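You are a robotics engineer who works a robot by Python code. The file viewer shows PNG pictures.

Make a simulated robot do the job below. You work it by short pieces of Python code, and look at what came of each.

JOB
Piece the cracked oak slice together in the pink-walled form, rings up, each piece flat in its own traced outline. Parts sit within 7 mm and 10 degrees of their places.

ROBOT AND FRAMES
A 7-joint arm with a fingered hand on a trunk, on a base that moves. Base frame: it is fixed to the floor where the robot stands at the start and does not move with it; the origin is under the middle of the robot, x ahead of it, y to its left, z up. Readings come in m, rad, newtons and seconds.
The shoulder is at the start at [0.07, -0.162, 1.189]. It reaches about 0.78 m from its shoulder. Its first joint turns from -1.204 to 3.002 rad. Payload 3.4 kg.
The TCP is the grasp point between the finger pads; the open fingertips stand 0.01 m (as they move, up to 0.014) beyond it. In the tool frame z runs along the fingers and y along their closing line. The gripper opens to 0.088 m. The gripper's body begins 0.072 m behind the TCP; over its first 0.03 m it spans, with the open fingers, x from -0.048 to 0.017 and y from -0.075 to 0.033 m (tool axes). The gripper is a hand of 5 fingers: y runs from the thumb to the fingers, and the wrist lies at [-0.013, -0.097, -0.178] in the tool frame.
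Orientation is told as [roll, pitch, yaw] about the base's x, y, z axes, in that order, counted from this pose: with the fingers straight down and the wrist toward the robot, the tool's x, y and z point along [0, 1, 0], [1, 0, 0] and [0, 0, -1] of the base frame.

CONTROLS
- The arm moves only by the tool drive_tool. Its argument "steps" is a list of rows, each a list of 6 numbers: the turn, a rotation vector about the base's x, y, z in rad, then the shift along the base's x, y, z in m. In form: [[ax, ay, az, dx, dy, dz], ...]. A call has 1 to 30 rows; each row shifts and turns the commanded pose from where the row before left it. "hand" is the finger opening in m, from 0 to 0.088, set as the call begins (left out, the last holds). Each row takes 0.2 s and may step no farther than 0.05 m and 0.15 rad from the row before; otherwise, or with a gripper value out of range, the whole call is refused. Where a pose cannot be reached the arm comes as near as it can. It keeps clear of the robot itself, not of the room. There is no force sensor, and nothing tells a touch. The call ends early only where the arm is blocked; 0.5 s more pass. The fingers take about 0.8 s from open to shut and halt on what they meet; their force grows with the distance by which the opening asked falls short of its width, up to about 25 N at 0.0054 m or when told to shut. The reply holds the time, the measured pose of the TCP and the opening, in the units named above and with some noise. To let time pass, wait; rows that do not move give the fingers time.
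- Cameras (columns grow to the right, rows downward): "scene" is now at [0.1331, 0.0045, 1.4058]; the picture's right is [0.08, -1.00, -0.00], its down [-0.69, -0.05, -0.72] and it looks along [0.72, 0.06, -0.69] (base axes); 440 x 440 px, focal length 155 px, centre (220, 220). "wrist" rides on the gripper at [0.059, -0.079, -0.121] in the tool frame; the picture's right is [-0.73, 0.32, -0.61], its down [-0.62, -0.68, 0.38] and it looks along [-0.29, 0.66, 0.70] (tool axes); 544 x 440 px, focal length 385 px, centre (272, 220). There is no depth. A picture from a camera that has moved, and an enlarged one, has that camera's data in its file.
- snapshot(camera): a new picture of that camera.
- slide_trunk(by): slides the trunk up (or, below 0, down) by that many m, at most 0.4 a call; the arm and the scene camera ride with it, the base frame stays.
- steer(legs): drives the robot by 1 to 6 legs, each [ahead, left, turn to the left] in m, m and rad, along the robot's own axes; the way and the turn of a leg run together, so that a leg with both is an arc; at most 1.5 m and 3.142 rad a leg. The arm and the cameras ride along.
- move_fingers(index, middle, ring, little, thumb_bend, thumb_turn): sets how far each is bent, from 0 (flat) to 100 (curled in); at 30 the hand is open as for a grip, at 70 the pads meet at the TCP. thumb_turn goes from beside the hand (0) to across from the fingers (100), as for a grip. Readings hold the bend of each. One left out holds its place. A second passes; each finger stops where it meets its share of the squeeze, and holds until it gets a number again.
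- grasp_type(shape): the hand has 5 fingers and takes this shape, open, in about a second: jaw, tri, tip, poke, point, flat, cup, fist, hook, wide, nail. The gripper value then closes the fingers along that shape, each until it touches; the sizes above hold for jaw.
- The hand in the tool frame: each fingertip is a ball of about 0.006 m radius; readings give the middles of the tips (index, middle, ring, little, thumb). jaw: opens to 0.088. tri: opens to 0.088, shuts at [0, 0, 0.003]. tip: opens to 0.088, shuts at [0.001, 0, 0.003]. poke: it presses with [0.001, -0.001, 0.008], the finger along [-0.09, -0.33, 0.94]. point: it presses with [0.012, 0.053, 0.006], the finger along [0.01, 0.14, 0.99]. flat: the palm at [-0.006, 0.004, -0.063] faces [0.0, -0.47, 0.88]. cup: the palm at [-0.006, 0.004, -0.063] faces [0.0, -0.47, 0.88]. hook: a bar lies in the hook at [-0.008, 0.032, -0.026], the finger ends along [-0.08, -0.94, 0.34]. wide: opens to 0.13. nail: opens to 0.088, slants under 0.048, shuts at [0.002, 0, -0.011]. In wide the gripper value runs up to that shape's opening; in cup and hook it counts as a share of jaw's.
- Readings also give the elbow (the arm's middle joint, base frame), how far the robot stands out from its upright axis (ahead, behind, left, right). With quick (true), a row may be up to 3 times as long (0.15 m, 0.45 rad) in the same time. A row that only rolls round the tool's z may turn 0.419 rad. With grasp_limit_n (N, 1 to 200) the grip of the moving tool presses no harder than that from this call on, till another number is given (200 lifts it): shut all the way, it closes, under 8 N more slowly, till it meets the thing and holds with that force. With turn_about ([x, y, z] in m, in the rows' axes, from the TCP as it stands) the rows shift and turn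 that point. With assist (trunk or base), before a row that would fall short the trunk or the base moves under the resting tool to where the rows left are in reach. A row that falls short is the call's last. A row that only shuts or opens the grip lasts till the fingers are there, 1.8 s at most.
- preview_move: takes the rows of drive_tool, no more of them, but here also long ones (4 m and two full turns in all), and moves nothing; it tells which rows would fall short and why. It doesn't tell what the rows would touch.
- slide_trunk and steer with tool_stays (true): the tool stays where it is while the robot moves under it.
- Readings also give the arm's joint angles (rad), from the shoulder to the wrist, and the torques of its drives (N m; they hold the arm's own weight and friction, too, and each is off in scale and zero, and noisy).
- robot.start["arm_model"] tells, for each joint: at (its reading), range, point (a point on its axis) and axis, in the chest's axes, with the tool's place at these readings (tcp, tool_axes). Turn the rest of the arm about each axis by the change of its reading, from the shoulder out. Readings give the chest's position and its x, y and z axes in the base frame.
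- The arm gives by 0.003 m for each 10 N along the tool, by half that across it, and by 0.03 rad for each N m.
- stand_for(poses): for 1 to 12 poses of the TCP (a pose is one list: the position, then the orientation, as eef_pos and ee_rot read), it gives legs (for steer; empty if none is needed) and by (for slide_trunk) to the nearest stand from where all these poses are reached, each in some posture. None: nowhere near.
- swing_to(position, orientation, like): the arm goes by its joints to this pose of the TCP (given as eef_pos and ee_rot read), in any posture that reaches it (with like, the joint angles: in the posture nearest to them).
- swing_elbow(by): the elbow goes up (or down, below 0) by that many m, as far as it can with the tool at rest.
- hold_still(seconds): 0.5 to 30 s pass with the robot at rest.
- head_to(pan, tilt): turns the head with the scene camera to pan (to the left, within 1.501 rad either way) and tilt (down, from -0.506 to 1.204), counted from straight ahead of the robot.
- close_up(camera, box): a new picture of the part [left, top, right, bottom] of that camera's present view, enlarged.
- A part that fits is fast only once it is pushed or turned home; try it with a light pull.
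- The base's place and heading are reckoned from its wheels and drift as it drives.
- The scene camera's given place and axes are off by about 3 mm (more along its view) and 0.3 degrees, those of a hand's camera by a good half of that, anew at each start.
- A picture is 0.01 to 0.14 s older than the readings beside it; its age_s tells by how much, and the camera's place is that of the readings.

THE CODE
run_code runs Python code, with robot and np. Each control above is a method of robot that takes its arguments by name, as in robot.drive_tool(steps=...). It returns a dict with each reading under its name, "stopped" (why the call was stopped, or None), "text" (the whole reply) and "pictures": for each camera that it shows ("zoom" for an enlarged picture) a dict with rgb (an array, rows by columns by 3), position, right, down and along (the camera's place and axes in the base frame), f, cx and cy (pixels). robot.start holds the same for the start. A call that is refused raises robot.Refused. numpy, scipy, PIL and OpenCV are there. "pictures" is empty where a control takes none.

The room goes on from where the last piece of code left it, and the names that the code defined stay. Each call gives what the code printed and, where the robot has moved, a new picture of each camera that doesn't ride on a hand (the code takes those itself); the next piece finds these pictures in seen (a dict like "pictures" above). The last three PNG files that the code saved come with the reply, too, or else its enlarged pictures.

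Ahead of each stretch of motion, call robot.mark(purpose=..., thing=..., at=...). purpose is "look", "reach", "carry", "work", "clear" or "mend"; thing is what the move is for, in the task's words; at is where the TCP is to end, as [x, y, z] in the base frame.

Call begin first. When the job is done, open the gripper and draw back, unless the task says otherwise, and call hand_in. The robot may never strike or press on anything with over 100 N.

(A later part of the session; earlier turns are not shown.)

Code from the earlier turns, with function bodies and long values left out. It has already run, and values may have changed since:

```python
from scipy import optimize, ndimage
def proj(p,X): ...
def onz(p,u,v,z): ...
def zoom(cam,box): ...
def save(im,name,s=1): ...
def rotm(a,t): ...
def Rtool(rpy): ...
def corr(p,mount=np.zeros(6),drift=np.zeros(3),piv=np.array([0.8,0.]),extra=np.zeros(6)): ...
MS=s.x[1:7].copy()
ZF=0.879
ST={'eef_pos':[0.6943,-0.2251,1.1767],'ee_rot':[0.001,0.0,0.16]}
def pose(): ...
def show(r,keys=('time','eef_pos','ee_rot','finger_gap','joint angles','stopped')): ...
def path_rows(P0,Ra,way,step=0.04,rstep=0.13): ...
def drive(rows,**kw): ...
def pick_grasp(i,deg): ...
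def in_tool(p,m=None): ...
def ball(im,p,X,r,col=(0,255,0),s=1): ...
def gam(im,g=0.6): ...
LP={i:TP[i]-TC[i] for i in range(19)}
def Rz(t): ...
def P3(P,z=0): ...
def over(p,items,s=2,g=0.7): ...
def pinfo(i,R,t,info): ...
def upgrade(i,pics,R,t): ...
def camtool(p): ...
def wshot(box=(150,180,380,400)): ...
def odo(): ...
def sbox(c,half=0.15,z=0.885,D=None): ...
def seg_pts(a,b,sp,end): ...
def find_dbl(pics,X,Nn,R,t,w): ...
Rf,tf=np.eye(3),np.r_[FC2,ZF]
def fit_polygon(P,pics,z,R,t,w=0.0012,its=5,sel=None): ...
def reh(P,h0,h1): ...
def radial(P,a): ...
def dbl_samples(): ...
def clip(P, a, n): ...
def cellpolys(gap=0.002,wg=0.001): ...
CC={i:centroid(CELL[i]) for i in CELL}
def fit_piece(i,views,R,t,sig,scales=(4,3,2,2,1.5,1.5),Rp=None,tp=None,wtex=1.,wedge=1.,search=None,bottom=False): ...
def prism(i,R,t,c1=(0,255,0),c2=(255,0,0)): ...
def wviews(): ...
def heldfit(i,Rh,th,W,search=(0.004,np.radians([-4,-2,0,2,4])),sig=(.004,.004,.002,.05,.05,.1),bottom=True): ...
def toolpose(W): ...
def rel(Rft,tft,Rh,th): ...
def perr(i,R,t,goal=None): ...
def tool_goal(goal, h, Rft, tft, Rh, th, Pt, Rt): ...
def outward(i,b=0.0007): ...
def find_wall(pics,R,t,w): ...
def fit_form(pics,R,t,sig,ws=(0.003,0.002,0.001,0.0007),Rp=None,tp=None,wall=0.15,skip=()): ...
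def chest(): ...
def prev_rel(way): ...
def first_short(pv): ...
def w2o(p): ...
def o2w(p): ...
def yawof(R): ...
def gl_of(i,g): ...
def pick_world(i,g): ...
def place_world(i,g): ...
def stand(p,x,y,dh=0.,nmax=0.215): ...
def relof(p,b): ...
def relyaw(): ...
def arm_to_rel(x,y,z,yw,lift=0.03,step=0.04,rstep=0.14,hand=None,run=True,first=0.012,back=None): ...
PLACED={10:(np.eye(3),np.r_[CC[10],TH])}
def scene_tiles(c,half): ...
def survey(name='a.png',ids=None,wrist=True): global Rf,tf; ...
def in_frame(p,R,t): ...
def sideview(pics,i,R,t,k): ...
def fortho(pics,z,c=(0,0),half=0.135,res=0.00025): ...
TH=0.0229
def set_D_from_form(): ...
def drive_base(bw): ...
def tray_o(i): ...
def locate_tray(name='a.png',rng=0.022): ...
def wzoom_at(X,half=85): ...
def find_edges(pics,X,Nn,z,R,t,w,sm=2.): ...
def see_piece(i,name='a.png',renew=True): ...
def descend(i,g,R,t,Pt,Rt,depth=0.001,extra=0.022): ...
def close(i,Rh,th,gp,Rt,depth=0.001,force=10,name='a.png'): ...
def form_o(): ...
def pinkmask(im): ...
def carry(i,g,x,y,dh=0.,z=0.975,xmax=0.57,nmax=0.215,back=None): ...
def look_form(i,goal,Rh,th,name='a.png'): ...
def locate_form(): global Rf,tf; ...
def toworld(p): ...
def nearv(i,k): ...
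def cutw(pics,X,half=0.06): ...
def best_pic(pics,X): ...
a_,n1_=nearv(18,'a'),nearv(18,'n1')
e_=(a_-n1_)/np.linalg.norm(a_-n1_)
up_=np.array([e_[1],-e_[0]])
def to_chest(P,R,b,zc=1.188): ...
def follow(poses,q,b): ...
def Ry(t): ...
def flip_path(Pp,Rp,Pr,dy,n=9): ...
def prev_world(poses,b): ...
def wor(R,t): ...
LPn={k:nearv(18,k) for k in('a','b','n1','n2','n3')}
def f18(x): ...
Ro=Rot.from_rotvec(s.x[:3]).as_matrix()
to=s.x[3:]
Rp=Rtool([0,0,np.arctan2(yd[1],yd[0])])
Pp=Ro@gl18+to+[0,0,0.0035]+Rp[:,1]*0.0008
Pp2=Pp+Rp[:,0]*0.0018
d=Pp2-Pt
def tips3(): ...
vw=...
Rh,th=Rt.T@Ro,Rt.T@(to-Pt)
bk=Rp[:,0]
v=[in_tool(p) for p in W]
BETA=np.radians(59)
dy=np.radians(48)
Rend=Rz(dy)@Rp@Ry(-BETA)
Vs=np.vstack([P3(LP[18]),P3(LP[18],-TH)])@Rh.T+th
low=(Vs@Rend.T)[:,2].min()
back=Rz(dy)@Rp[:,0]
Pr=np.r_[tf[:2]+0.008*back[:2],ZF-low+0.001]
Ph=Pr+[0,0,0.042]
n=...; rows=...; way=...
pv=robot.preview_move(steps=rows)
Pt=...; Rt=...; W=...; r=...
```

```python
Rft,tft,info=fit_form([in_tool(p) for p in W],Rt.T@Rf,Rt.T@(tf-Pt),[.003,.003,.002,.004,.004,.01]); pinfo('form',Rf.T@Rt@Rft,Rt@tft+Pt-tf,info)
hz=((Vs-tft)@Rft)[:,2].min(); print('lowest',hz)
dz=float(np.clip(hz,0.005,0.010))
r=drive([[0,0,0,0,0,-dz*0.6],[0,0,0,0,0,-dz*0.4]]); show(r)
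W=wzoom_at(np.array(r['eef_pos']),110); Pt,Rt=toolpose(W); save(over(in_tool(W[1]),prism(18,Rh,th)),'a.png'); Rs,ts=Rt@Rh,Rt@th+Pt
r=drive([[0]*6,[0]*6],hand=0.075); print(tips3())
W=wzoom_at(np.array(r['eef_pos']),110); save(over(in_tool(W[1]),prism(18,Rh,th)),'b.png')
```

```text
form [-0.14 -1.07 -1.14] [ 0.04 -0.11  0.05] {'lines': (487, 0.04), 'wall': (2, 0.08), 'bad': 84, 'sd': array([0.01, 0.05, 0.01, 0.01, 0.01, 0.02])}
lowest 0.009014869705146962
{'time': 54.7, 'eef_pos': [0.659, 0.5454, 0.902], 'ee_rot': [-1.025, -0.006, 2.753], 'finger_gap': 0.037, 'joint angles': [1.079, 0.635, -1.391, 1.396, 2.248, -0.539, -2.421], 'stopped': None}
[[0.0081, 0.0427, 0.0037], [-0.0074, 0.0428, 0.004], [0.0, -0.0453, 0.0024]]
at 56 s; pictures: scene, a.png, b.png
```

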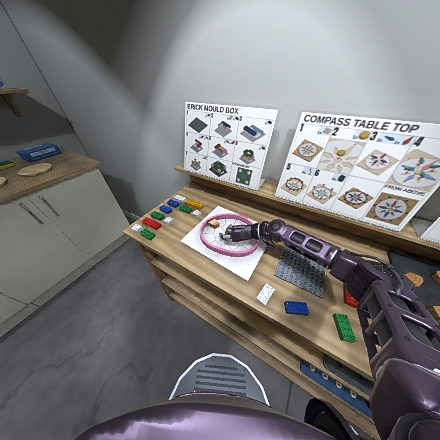

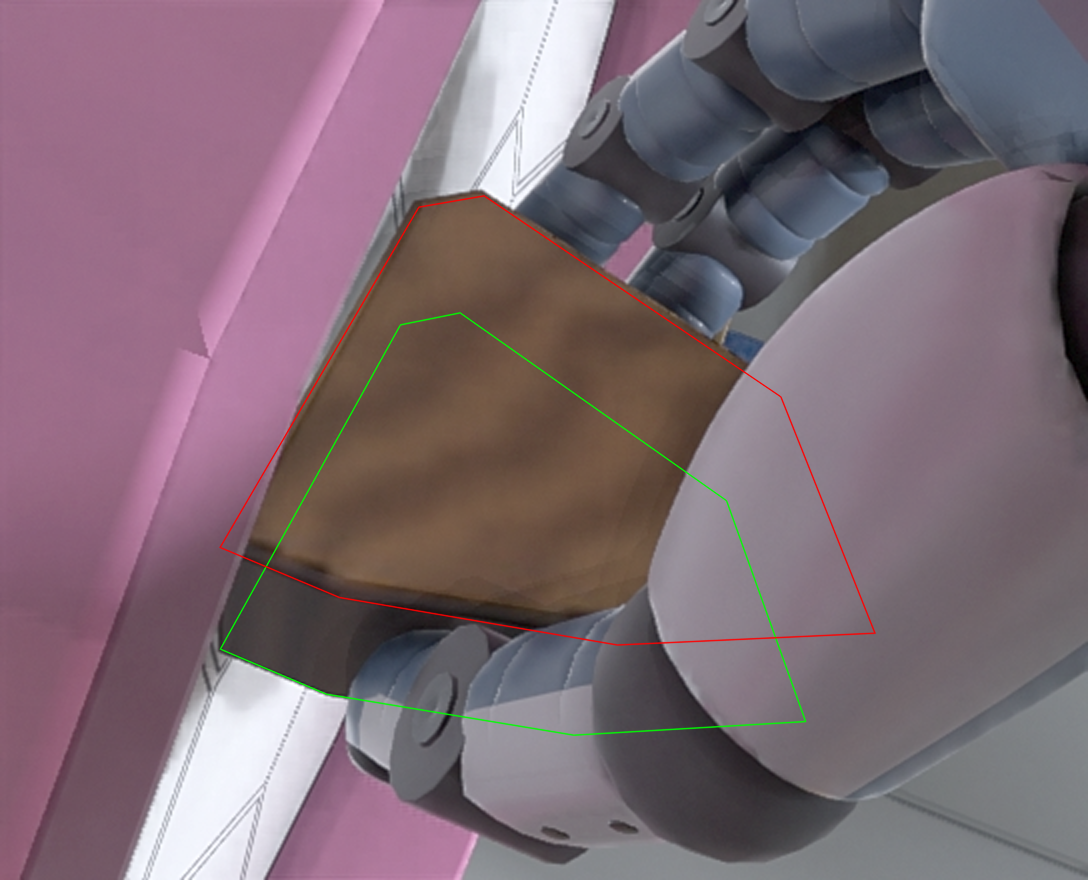

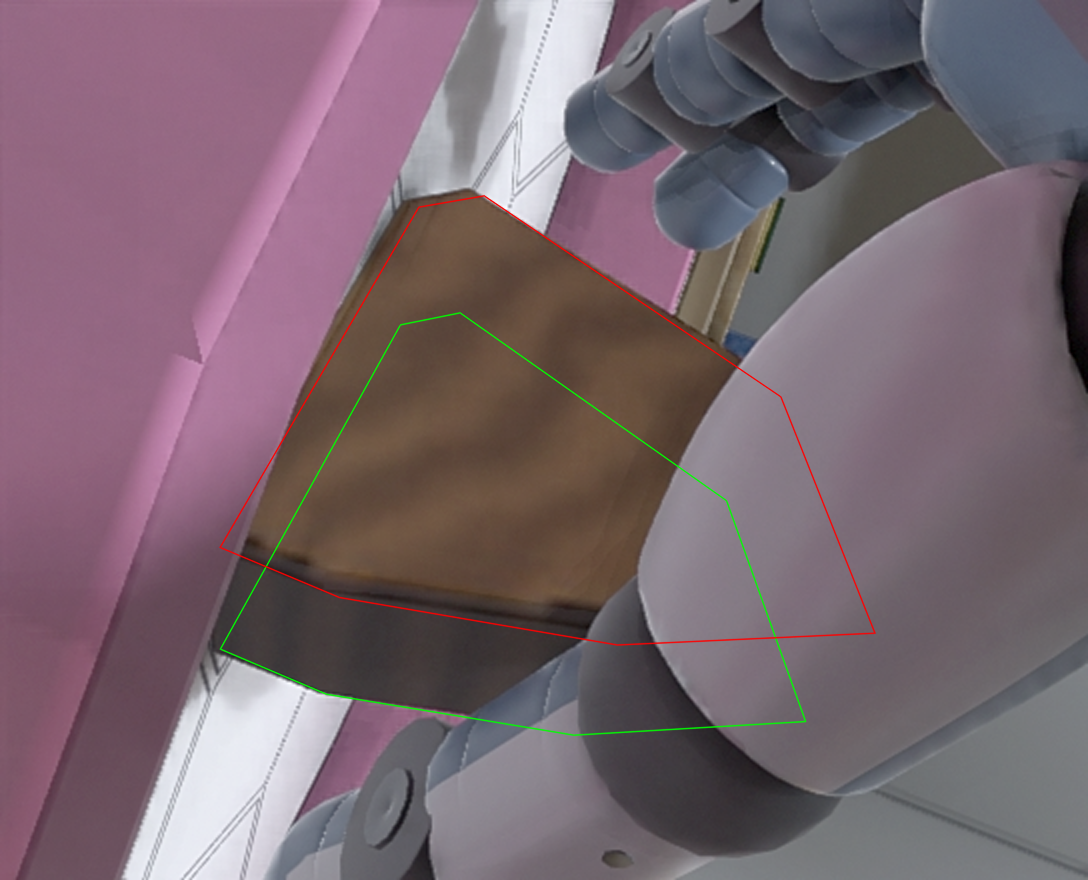

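```python
P,R=pose(); cpc=Rs@np.r_[0,0,-TH/2]+ts; nrm=Rs[:,2].copy(); nrm[2]=0; nrm/=np.linalg.norm(nrm); back=-nrm
yawp=np.arctan2(nrm[1],nrm[0]); y0=np.arctan2(Rend[1,1],Rend[0,1]); print(np.degrees([yawp,y0]),cpc)
Pa=np.r_[cpc[:2]+back[:2]*0.0245,ZF+0.088]; P1=P+back*0.02+[0,0,0.06]
way=[(P+back*0.008+[0,0,0.02],R),(P1,R)]
for s_ in np.linspace(0,1,14)[1:]:
    way.append((P1+(Pa-P1)*s_+[0,0,0.008*np.sin(np.pi*s_)],Rtool([0,0,y0+(yawp-y0)*s_])@Ry(-BETA*(1-s_))))
way+=[(Pa-[0,0,0.03],way[-1][1]),(Pa-[0,0,0.0425],way[-1][1])]
rows=path_rows(P,R,way,step=0.048,rstep=0.149); pv=robot.preview_move(steps=rows); print(len(rows),pv['text'])
if 'every row' in pv['text']:
    r=drive(rows,hand=0.088); show(r); print(ST['fingertips'])
    W=wviews(); Pt,Rt=toolpose(W); vw=in_frame(in_tool(W[0]),Rt.T,-Rt.T@Pt); save(over(vw,prism(18,Rs,ts)),'a.png')
    Sp=[corr(zoom('scene',[200,195,290,285]),MS)]; save(over(Sp[0],prism(18,Rs,ts)),'b.png')
```

```text
[ 67.553  157.9477] [0.6635 0.5519 0.9016]
17 every row is in reach
fingertips at the last pose, as now bent (base frame): [[0.662, 0.574, 0.921], [0.677, 0.568, 0.921], [0.67, 0.517, 0.972], [0.679, 0.513, 0.977], [0.636, 0.489, 0.923]]
{'time': 60.5, 'eef_pos': [0.6545, 0.5293, 0.923], 'ee_rot': [-0.004, -0.003, 1.183], 'finger_gap': 0.0816, 'joint angles': [1.201, 0.513, -1.311, 1.6, 0.922, -1.08, 0.555], 'stopped': None}
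[[0.0076, 0.0482, 0.0017], [-0.007, 0.05, 0.0038], [-0.0212, -0.0059, -0.0465], [-0.0313, -0.0071, -0.052], [0.0, -0.0513, 0.0011]]
at 65 s; pictures: scene, a.png, b.png
```

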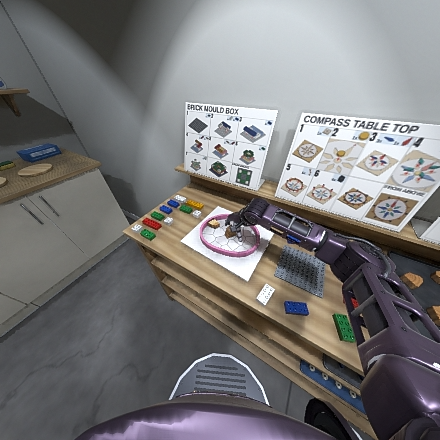

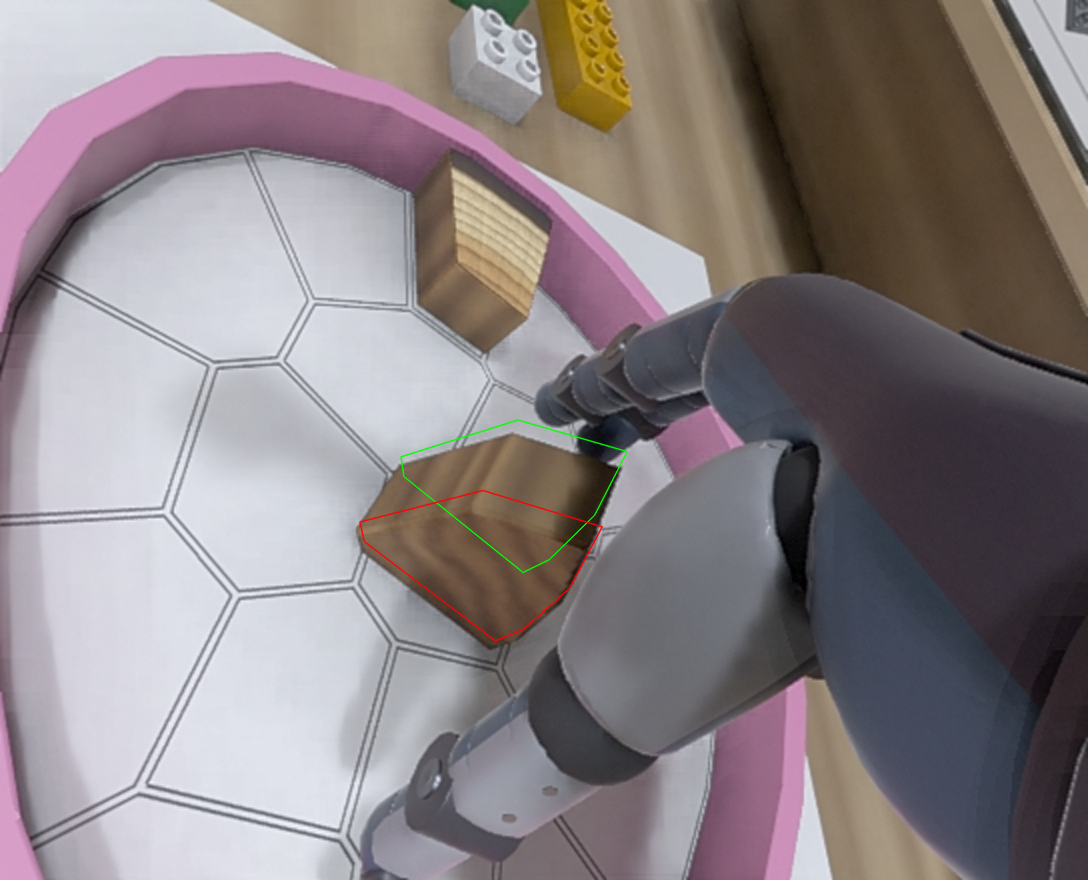

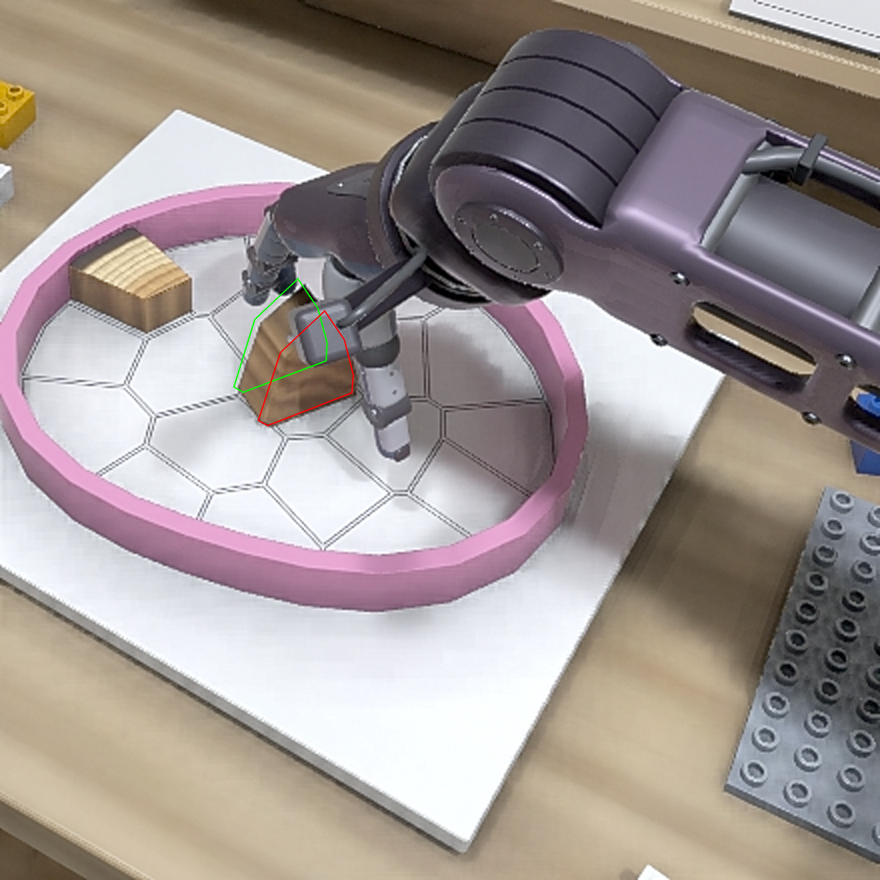

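```python
rows=[[0,0,0,*map(float,back*d)] for d in(0.012,0.010,0.008,0.007,0.006)]+[[0]*6]
r=drive(rows); show(r)
W=wviews(); save(gam(W[0]['rgb']),'a.png',2)
Sp=[corr(zoom('scene',[200,195,290,285]),MS)]; save(Sp[0]['rgb'],'b.png',2)
```

```text
{'time': 68.0, 'eef_pos': [0.6383, 0.4907, 0.9249], 'ee_rot': [-0.005, -0.007, 1.184], 'finger_gap': 0.0816, 'joint angles': [1.159, 0.635, -1.3, 1.806, 0.881, -1.121, 0.635], 'stopped': None}
at 72 s; pictures: scene, a.png, b.png
```

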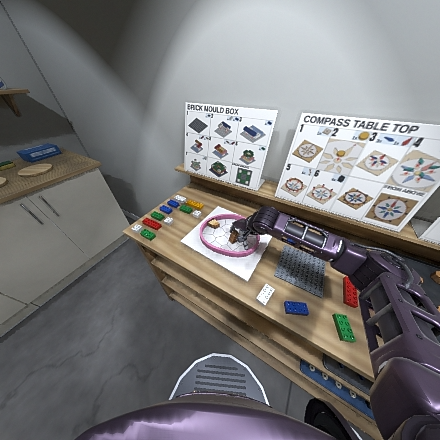

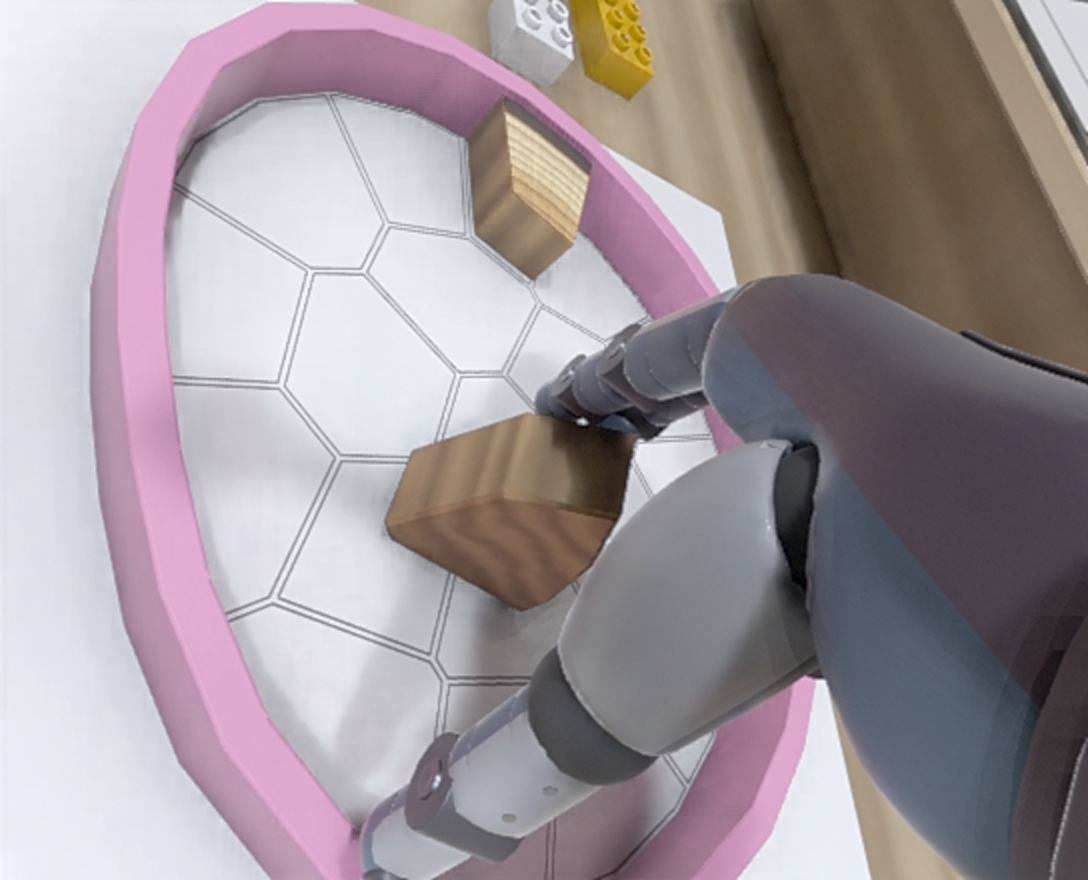

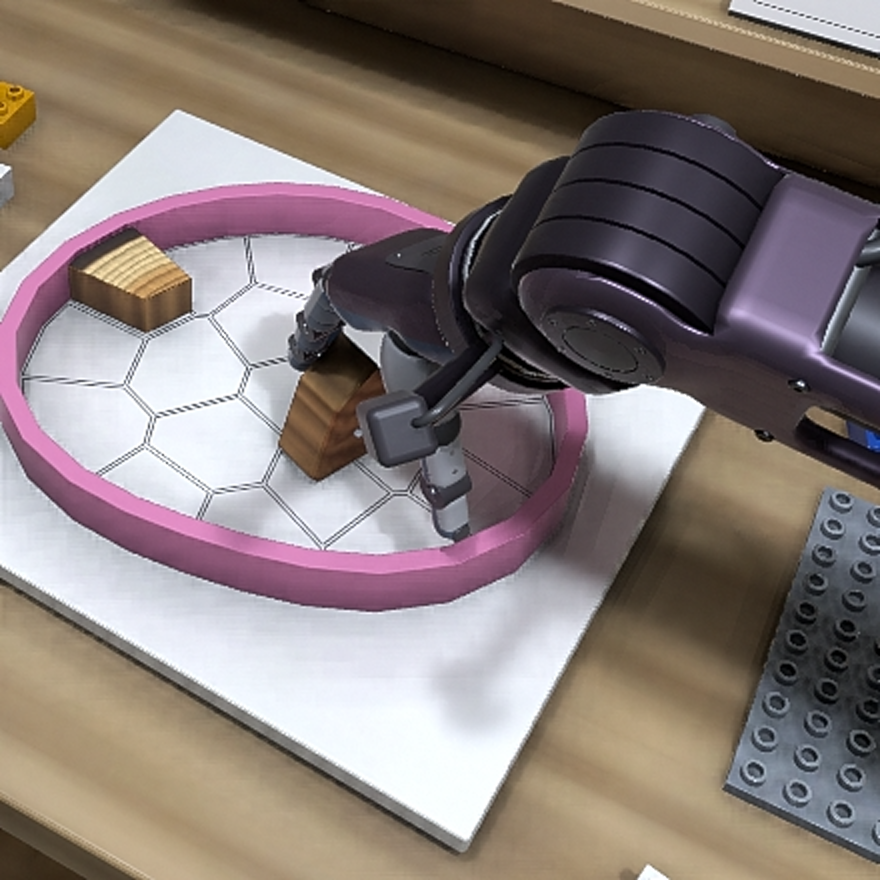

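```python
Pt,Rt=toolpose(W); Rft,tft,info=fit_form([in_tool(p) for p in W],Rt.T@Rf,Rt.T@(tf-Pt),[.003,.003,.002,.004,.004,.01]); pinfo('form',Rf.T@Rt@Rft,Rt@tft+Pt-tf,info)
Rt=Rf@Rft.T; Pt=tf-Rt@tft; vw=in_frame(in_tool(W[0]),Rt.T,-Rt.T@Pt)
def standing(x):
    n=np.array([np.cos(x[2]),np.sin(x[2]),0]); u=np.array([0,0,1.]); Bp=np.c_[np.r_[up_,0],[0,0,1],np.cross(np.r_[up_,0],[0,0,1])]; R=np.c_[u,n,np.cross(u,n)]@Bp.T
    return R,np.r_[x[:2],ZF]-R@np.r_[a_+e_*(-0.0232),-TH/2]
ow=[('n3',-TH,(497,497)),('n2',-TH,(386,524)),('a',-TH,(524,611)),('n3',0,(526,414)),('n2',0,(410,450)),('b',0,(637,437))]
def fs(x):
    R,t=standing(x); return (proj(vw,np.array([np.r_[LPn[k],z] for k,z,_ in ow])@R.T+t)-np.array([q[2] for q in ow])/2).ravel()
s=optimize.least_squares(fs,np.r_[cpc[:2]+back[:2]*0.03,yawp],x_scale=[.01,.01,1]); print(s.fun,s.x[:2],np.degrees(s.x[2])); Rs,ts=standing(s.x)
foot=np.r_[s.x[:2],ZF]; yawq=s.x[2]; nq=np.array([np.cos(yawq),np.sin(yawq),0]); Rq=Rtool([0,0,yawq])
Pq=foot+[0,0,0.036+0.0035]+nq*0.0008; print(Rq.T@(Pq-Pt))
def Rx(t): return rotm([1,0,0],t)
GAM=np.radians(40); Rl=Rq@Rx(-GAM)
if (Rl@Rq.T@nq)[2]<0: GAM=-GAM; Rl=Rq@Rx(-GAM)
piv0=foot-nq*TH/2; piv1=np.r_[tf[:2]+nq[:2]*0.012,ZF+0.001]; Pl=piv1+Rl@Rq.T@(Pq-piv0)
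way2=[(Pq+(Pl-Pq)*s_+[0,0,0.012*np.sin(np.pi*s_)],Rq@Rx(-GAM*s_)) for s_ in np.linspace(0,1,7)[1:]]
way1=[(Pt+(Pq-Pt)*0.5,Rq),(Pq,Rq)]
pv=robot.preview_move(steps=path_rows(Pt,Rt,way1+way2+[(Pl-Rl[:,2]*0.04,Rl)],rstep=0.149)); print(pv['text'],Pl)
save(over(vw,prism(18,Rs,ts)),'a.png')
```

```text
form [ 0.89 -0.01  0.43] [ 0.05 -0.11  0.04] {'lines': (660, 0.03), 'wall': (225, 0.09), 'bad': 247, 'sd': array([0.02, 0.03, 0.04, 0.02, 0.02, 0.01])}
[ 2.8965 -1.621  -1.8245  0.7823 -0.7312  1.407  -0.166  -0.1191  0.488   1.072  -0.7549 -1.1831] [0.6519 0.5183] 77.00382826930588
[-0.0078  0.0312  0.0061]
every row is in reach
fingertips at the last pose, as now bent (base frame): [[0.654, 0.565, 0.979], [0.669, 0.564, 0.978], [0.666, 0.487, 0.98], [0.675, 0.481, 0.984], [0.645, 0.488, 0.915]] [0.6602 0.5495 0.9181]
at 74 s; pictures: scene, a.png
```

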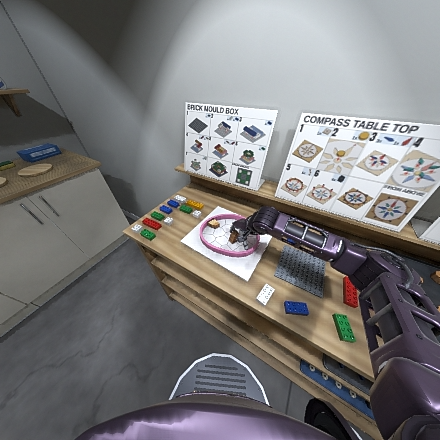

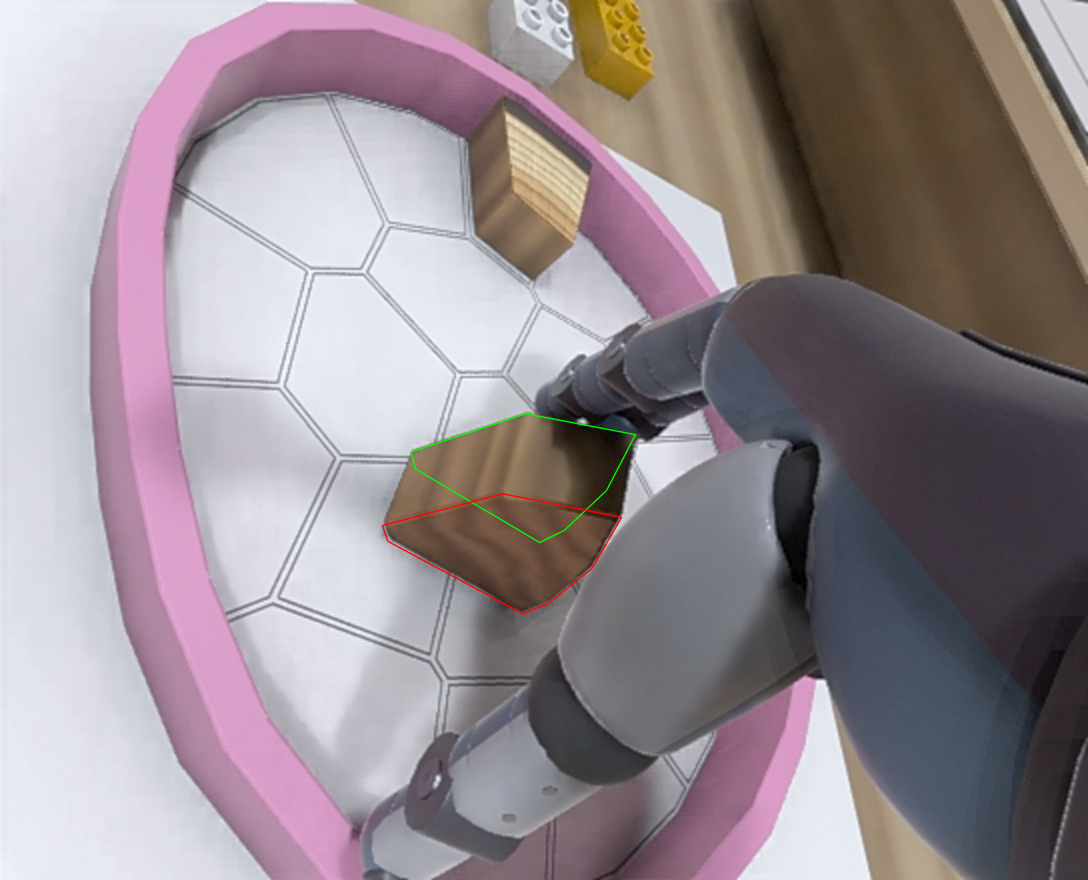

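```python
r=drive(path_rows(Pt,Rt,way1,rstep=0.149))
r=drive([[0]*6],hand=0.0,grasp_limit_n=5); show(r); print(tips3())
if 0.016<r['finger_gap']<0.028:
    r=drive(path_rows(Pq,Rq,way2,rstep=0.149)); show(r); print(tips3())
    W=wviews(); Pt,Rt=toolpose(W); Rh,th=Rq.T@Rs,Rq.T@(ts-Pq); save(over(in_tool(W[0]),prism(18,Rh,th)),'a.png')
    Rft,tft,info=fit_form([in_tool(p) for p in W],Rt.T@Rf,Rt.T@(tf-Pt),[.003,.003,.002,.004,.004,.01]); pinfo('form',Rf.T@Rt@Rft,Rt@tft+Pt-tf,info)
    Vs=np.vstack([P3(LP[18]),P3(LP[18],-TH)])@Rh.T+th; print('lowest',((Vs-tft)@Rft)[:,2].min(),'thumb height',((np.array(tips3()[2])-tft)@Rft)[2])
```

```text
{'time': 80.9, 'eef_pos': [0.6504, 0.5194, 0.9185], 'ee_rot': [-0.001, 0.0, 1.345], 'finger_gap': 0.0189, 'joint angles': [1.19, 0.555, -1.309, 1.6, 1.047, -1.012, 0.339], 'stopped': None}
[[0.0082, 0.0132, 0.0041], [-0.0075, 0.0151, 0.0027], [-0.0009, -0.018, 0.0018]]
{'time': 82.6, 'eef_pos': [0.6577, 0.5495, 0.9179], 'ee_rot': [0.001, -0.697, 1.336], 'finger_gap': 0.0183, 'joint angles': [0.73, 0.609, -1.016, 1.67, 0.428, -0.316, 0.499], 'stopped': None}
[[0.0073, 0.0131, 0.0033], [-0.0076, 0.0154, 0.0038], [-0.0009, -0.018, 0.0036]]
form [-0.32 -0.08 -0.85] [-0.05 -0.01  0.02] {'lines': (501, 0.03), 'wall': (55, 0.1), 'bad': 143, 'sd': array([0.03, 0.05, 0.03, 0.01, 0.01, 0.02])}
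lowest 0.002005341936583785 thumb height 0.025832974936576807
at 83 s; pictures: scene, a.png
```

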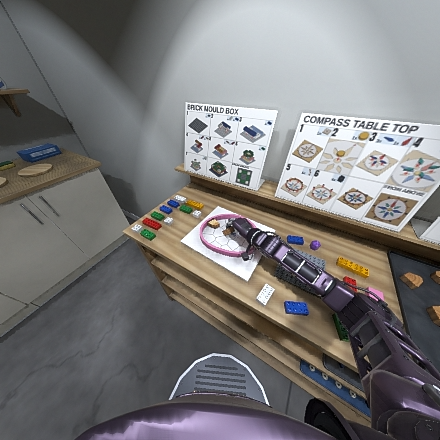

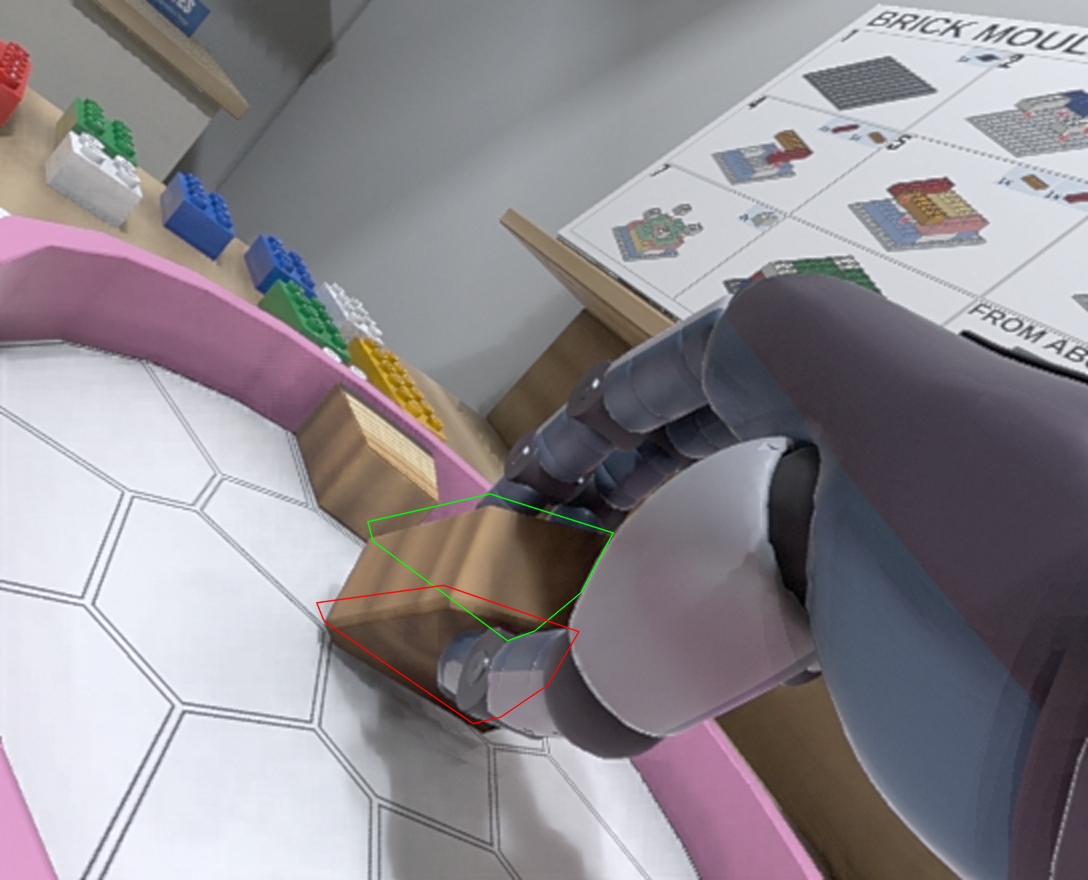

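```python
P,R=pose(); r=drive([[0]*6,[0]*6],hand=0.05)
P1=P-R[:,2]*0.018-nq*0.014; P2=P1-R[:,2]*0.02-nq*0.012; P3_=np.r_[(piv1-nq*0.045)[:2],ZF+0.10]; Rv=Rtool([0,0,np.radians(60)])
way=[(P1,R),(P2,R)]+[(P2+(P3_-P2)*s_,Rtool([0,0,yawq+(np.radians(60)-yawq)*s_])@Rx(-GAM*(1-s_))) for s_ in np.linspace(0,1,7)[1:]]
rows=path_rows(P,R,way,rstep=0.149); pv=robot.preview_move(steps=rows); print(pv['text'][:60])
r=drive(rows); show(r)
W=wviews(); save(gam(W[0]['rgb']),'a.png',2)
```

```text
every row is in reach
fingertips at the last pose, as now be
{'time': 86.5, 'eef_pos': [0.6549, 0.5219, 0.9807], 'ee_rot': [0.003, 0.003, 1.058], 'finger_gap': 0.053, 'joint angles': [1.227, 0.508, -1.175, 1.691, 0.897, -1.309, 0.67], 'stopped': None}
at 87 s; pictures: scene, a.png
```

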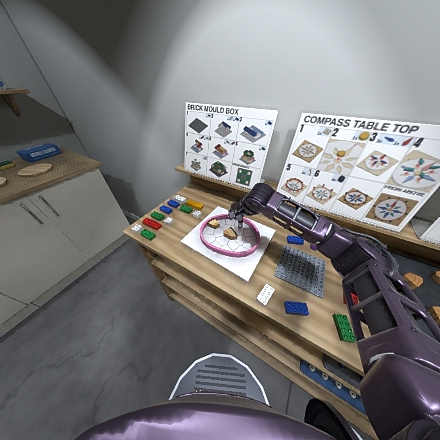

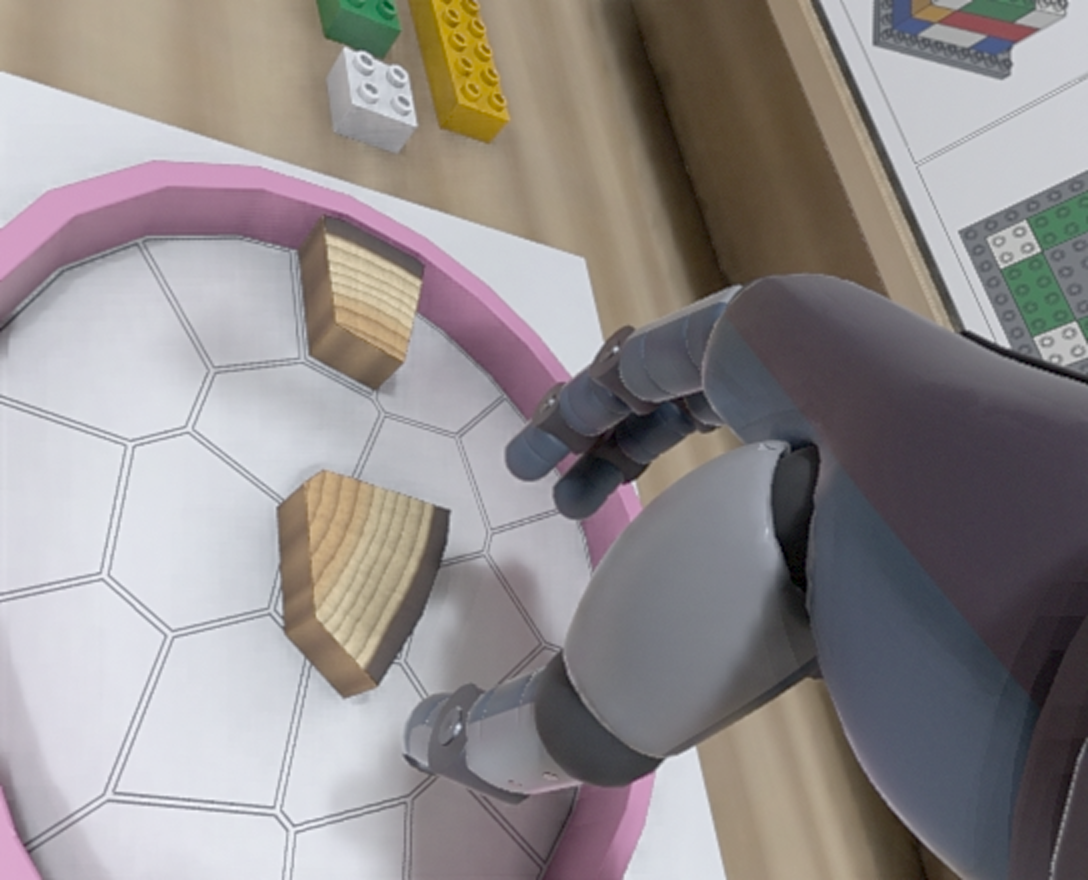

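```python
def wform(W,sig=(.003,.003,.002,.004,.004,.01)):
    Pt,Rt=toolpose(W); v=[in_tool(p) for p in W]
    Rft,tft,info=fit_form(v,Rt.T@Rf,Rt.T@(tf-Pt),sig); pinfo('form',Rf.T@Rt@Rft,Rt@tft+Pt-tf,info)
    return [in_frame(p,Rft,tft) for p in v],Rft,tft
Wf,Rft,tft=wform(W); c0=onz(Wf[0],372/2,565/2,TH)
R,t,info=fit_piece(18,[Wf],Rz(np.radians(-34)),c0,[.02,.02,1e-4,1e-4,1e-4,.5],search=(0.01,np.radians(np.arange(-16,17,4)))); pinfo(18,R,t,info)
for i in(10,):
    R_,t_,info=fit_piece(i,[Wf],*PLACED[i],[.005,.005,1e-5,1e-4,1e-4,.1]); pinfo(i,R_,t_-np.r_[CC[i],0],info)
Rt=Rf@Rft.T; Pt=tf-Rt@tft; R,t=Rf@R,Rf@t+tf
g=pick_grasp(18,93); Pg=Rf@np.r_[g['tcp'],TH]+tf; Rg=Rtool([0,0,g['psi']+yawof(Rf)])
Pk=R@gl_of(18,g)+t; Rk=Rtool([0,0,g['psi']+yawof(R)])
print(robot.preview_move(steps=path_rows(Pt,Rt,[(Pk,Rk),(Pg,Rg),(Pg+Rf@[0.012,0,0],Rg),(Pg+[0,0,0.04],Rg)]))['text'])
save(over(Wf[0],prism(18,Rf.T@R,Rf.T@(t-tf))),'a.png')
```

```text
form [-0.27 -0.7   0.48] [0.05 0.04 0.04] {'lines': (810, 0.03), 'wall': (65, 0.11), 'bad': 266, 'sd': array([0.02, 0.02, 0.04, 0.03, 0.03, 0.01])}
18 [ 0.34 -3.64 22.96] [  0.     0.   -29.66] {'ncc': [1.0], 'vis': [0.98], 'edge': [(95, 0.0)], 'sd': array([0.03, 0.05, 0.09, 0.01, 0.01, 0.05])}
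10 [ 1.01  1.72 22.9 ] [0.   0.   0.14] {'ncc': [0.99], 'vis': [0.94], 'edge': [(69, -0.02)], 'sd': array([0.03, 0.02, 0.01, 0.01, 0.01, 0.09])}
every row is in reach
fingertips at the last pose, as now bent (base frame): [[0.735, 0.589, 0.937], [0.751, 0.59, 0.937], [0.766, 0.553, 0.988], [0.776, 0.553, 0.993], [0.748, 0.526, 0.938]]
at 87 s; pictures: scene, a.png
```

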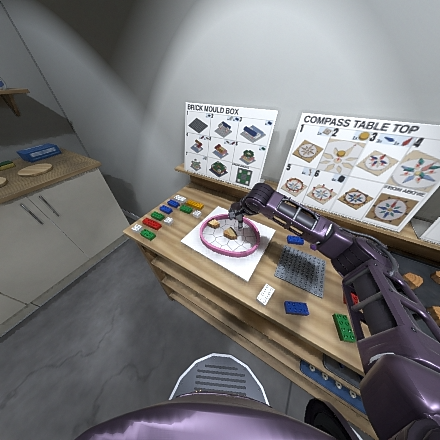

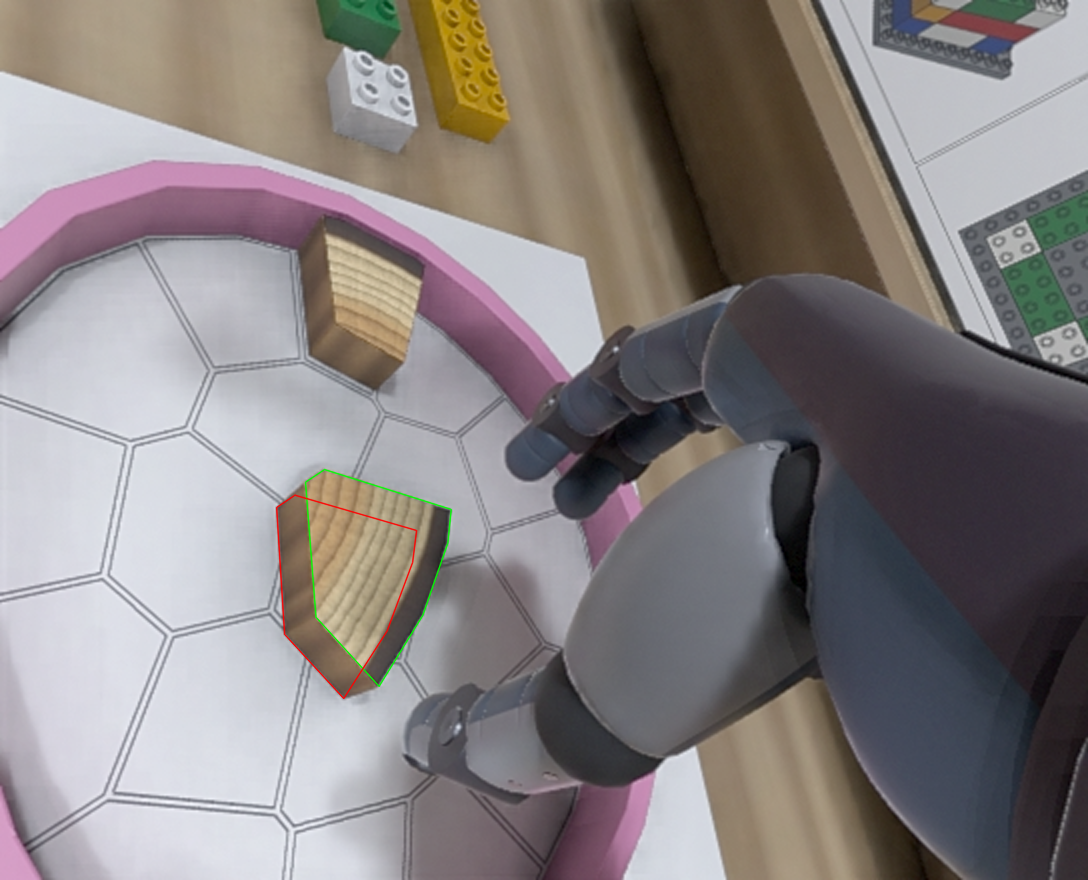

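```python
TH=0.0232; PLACED[10]=(Rz(np.radians(0.15)),np.r_[CC[10]+[0.0009,0.0012],TH])
robot.mark(purpose='mend',thing='oak piece 18',at=[*map(float,Pk)])
Rh,th,gp,Rt=descend(18,g,R,t,Pt,Rt,depth=0.004,extra=0.016)
def close(i,Rh,th,gp,Rt,depth=0.001,force=4,name='a.png',tol=(0.002,0.003,0.0012)):
    e=gp-[0,-0.0008,-depth]; e=e*(np.abs(e)>np.array(tol))
    if e.any():
        drive([[0,0,0,*map(float,Rt@e)]]); th=th-e; print('corrected',np.round(e*1e3,1))
    r=drive([[0]*6],hand=0.0,grasp_limit_n=force); print(r['time'],r['finger_gap'],tips3())
    W=wzoom_at(np.array(r['eef_pos']),105); Rh,th=heldfit(i,Rh,th,W,search=(0.005,np.radians([-6,-3,0,3,6])))
    save(over(in_tool(W[-1]),prism(i,Rh,th)),name); return Rh,th
Rh,th=close(18,Rh,th,gp,Rt,depth=0.004,tol=(0.002,0.003,0.002))
robot.mark(purpose='carry',thing='oak piece 18',at=[*map(float,Pg)])
goal=outward(18); W=wviews(); Wf,Rft,tft=wform(W); Pt,Rt=toolpose(W)
g1=goal.copy(); g1[0]-=0.004
P1,R1=tool_goal(g1,0.005,Rft,tft,Rh,th,Pt,Rt)
rows=path_rows(Pt,Rt,[(Pt+(P1-Pt)*[0.08,0.08,1],Rt),(Pt+(P1-Pt)*[0.85,0.85,1],R1),(P1,R1)],step=0.02)
r=drive(rows); show(r); print(tips3())
W,Rh,th,Rft,tft,Pt,Rt=look_form(18,goal,Rh,th,'b.png')
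```

```text
{'time': 88.0, 'eef_pos': [0.6597, 0.549, 0.8987], 'ee_rot': [0.0, -0.002, 1.127], 'finger_gap': 0.0733, 'joint angles': [1.154, 0.433, -1.295, 1.478, 0.852, -1.058, 0.572], 'stopped': None}
grip point in tool [ 0.95 -0.44 -3.36] {'ncc': [0.97], 'vis': [0.89], 'edge': [(62, -0.04), (30, 0.02)], 'sd': array([0.05, 0.07, 0.11, 0.11, 0.11, 0.08])}
89.5 0.0537 [[0.0075, 0.0261, 0.0046], [-0.0083, 0.0287, 0.0032], [0.0, -0.0376, 0.0028]]
held 18 t [-1.1  -2.66 -2.83] tilt [-0.05  0.43] turn -174.58 {'ncc': [0.97], 'vis': [0.87], 'edge': [(57, -0.01), (27, -0.01)], 'sd': array([0.05, 0.09, 0.13, 0.15, 0.14, 0.1 ])}
form [-0.09 -0.18 -0.55] [-0.05  0.01  0.07] {'lines': (471, 0.03), 'wall': (50, 0.07), 'bad': 147, 'sd': array([0.02, 0.03, 0.04, 0.02, 0.03, 0.01])}
{'time': 91.8, 'eef_pos': [0.7427, 0.563, 0.902], 'ee_rot': [0.001, -0.01, 1.684], 'finger_gap': 0.0449, 'joint angles': [1.265, 0.204, -1.129, 0.6, 1.569, -1.051, -0.846], 'stopped': None}
[[0.0073, 0.0178, 0.0022], [-0.0082, 0.026, 0.0034], [0.0013, -0.0365, 0.0027]]
held 18 t [ 0.57 -6.59 -4.7 ] tilt [-1.49  4.27] turn -175.84 {'ncc': [0.41], 'vis': [0.84], 'edge': [(18, -0.03), (3, -0.06)], 'sd': array([0.15, 0.26, 0.34, 0.47, 0.47, 0.31])}
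form [ 0.65 -0.31 -0.92] [-0.06  0.02  0.08] {'lines': (567, 0.02), 'wall': (47, 0.08), 'bad': 70, 'sd': array([0.02, 0.03, 0.06, 0.04, 0.03, 0.01])}
piece 18 bottom off (mm) [-5.9  -5.01] height 5.68 tilt [-3.81  1.25] turn 0.95
at 92 s; pictures: scene, a.png, b.png
```

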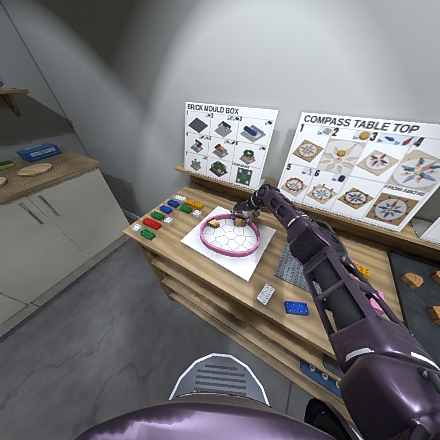

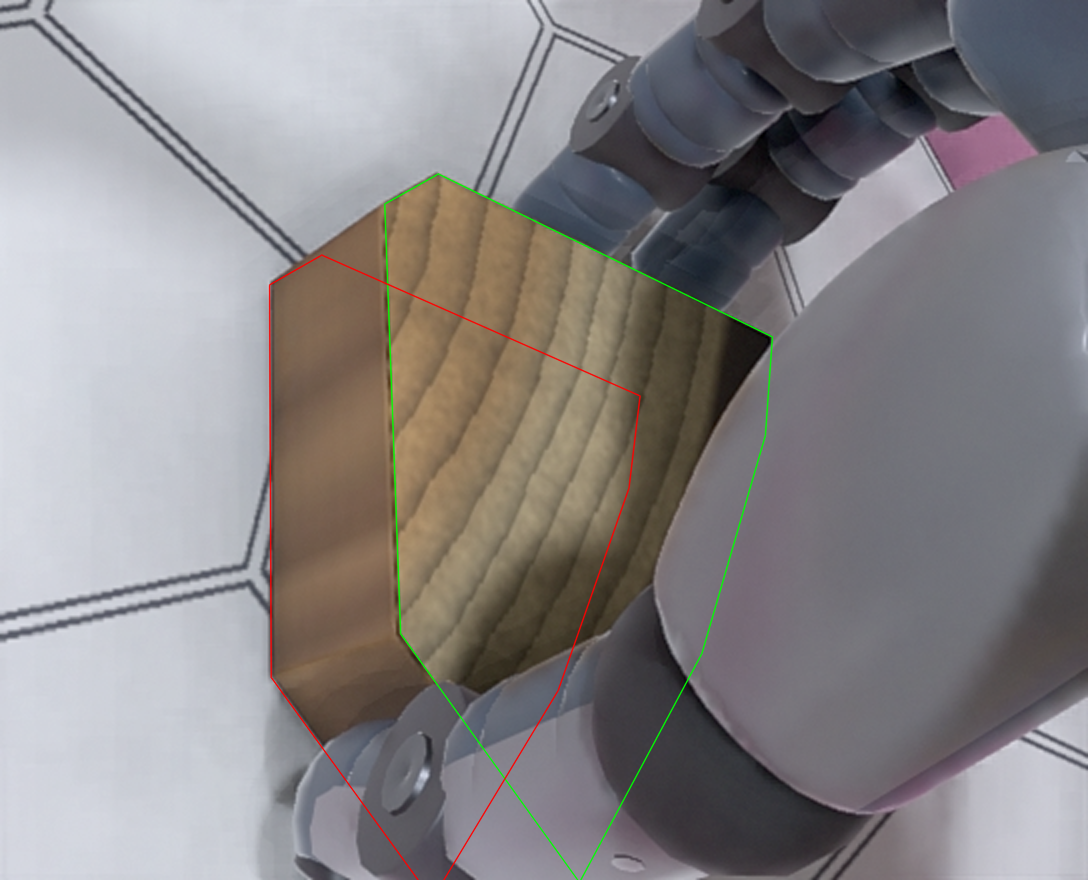

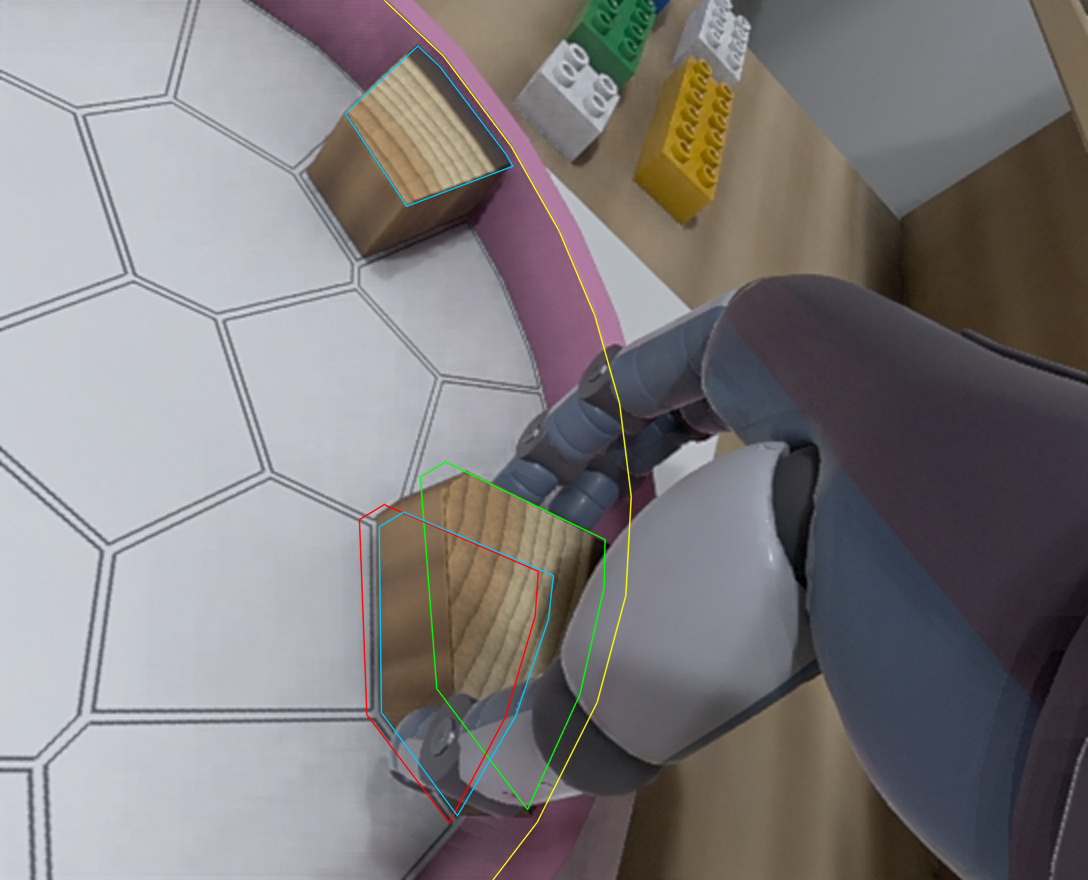

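```python
Rh0=np.array([[np.cos(np.radians(-174.6)),np.sin(np.radians(-174.6)),0],[np.sin(np.radians(-174.6)),-np.cos(np.radians(-174.6)),0],[0,0,-1]])
W=wviews(); Rh,th=heldfit(18,Rh0,np.array([-0.005,-0.006,-0.003]),W,search=(0.007,np.radians([-8,-6,-4,-2,0,2,4,6,8])))
W,Rh,th,Rft,tft,Pt,Rt=look_form(18,goal,Rh,th,'b.png')
im=over(in_tool(W[-1]),prism(18,Rh,th))
for X_ in tips3(): ball(im,in_tool(W[-1]),np.array(X_),0.006,(255,255,0),2)
save(im,'a.png'); print((P3(LP[18])@Rh.T+th)*1e3)
```

```text
held 18 t [ 0.58  0.84 -2.94] tilt [-0.94  1.  ] turn 178.02 {'ncc': [0.44], 'vis': [0.74], 'edge': [(8, -0.04), (7, -0.02)], 'sd': array([0.21, 0.22, 0.42, 0.44, 0.49, 0.31])}
held 18 t [ 1.03 -0.43 -3.96] tilt [-2.51  1.81] turn 178.41 {'ncc': [0.44], 'vis': [0.75], 'edge': [(6, -0.02), (7, 0.05)], 'sd': array([0.22, 0.22, 0.39, 0.46, 0.44, 0.35])}
form [ 0.65 -0.31 -0.92] [-0.06  0.02  0.08] {'lines': (568, 0.02), 'wall': (48, 0.08), 'bad': 68, 'sd': array([0.02, 0.03, 0.06, 0.04, 0.03, 0.01])}
piece 18 bottom off (mm) [-7.4   2.05] height 4.97 tilt [-1.19  2.58] turn 6.7
[[-15.8601  19.0076  -2.6044]
 [-11.4375  29.7905  -2.4568]
 [ 28.65    12.9529  -4.7458]
 [ 30.8637   5.8401  -5.068 ]
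 [  7.1565 -24.8777  -5.0019]
 [-18.0601 -30.6944  -4.0814]
 [-19.7035  -5.9551  -3.2263]]
at 92 s; pictures: b.png, a.png
```

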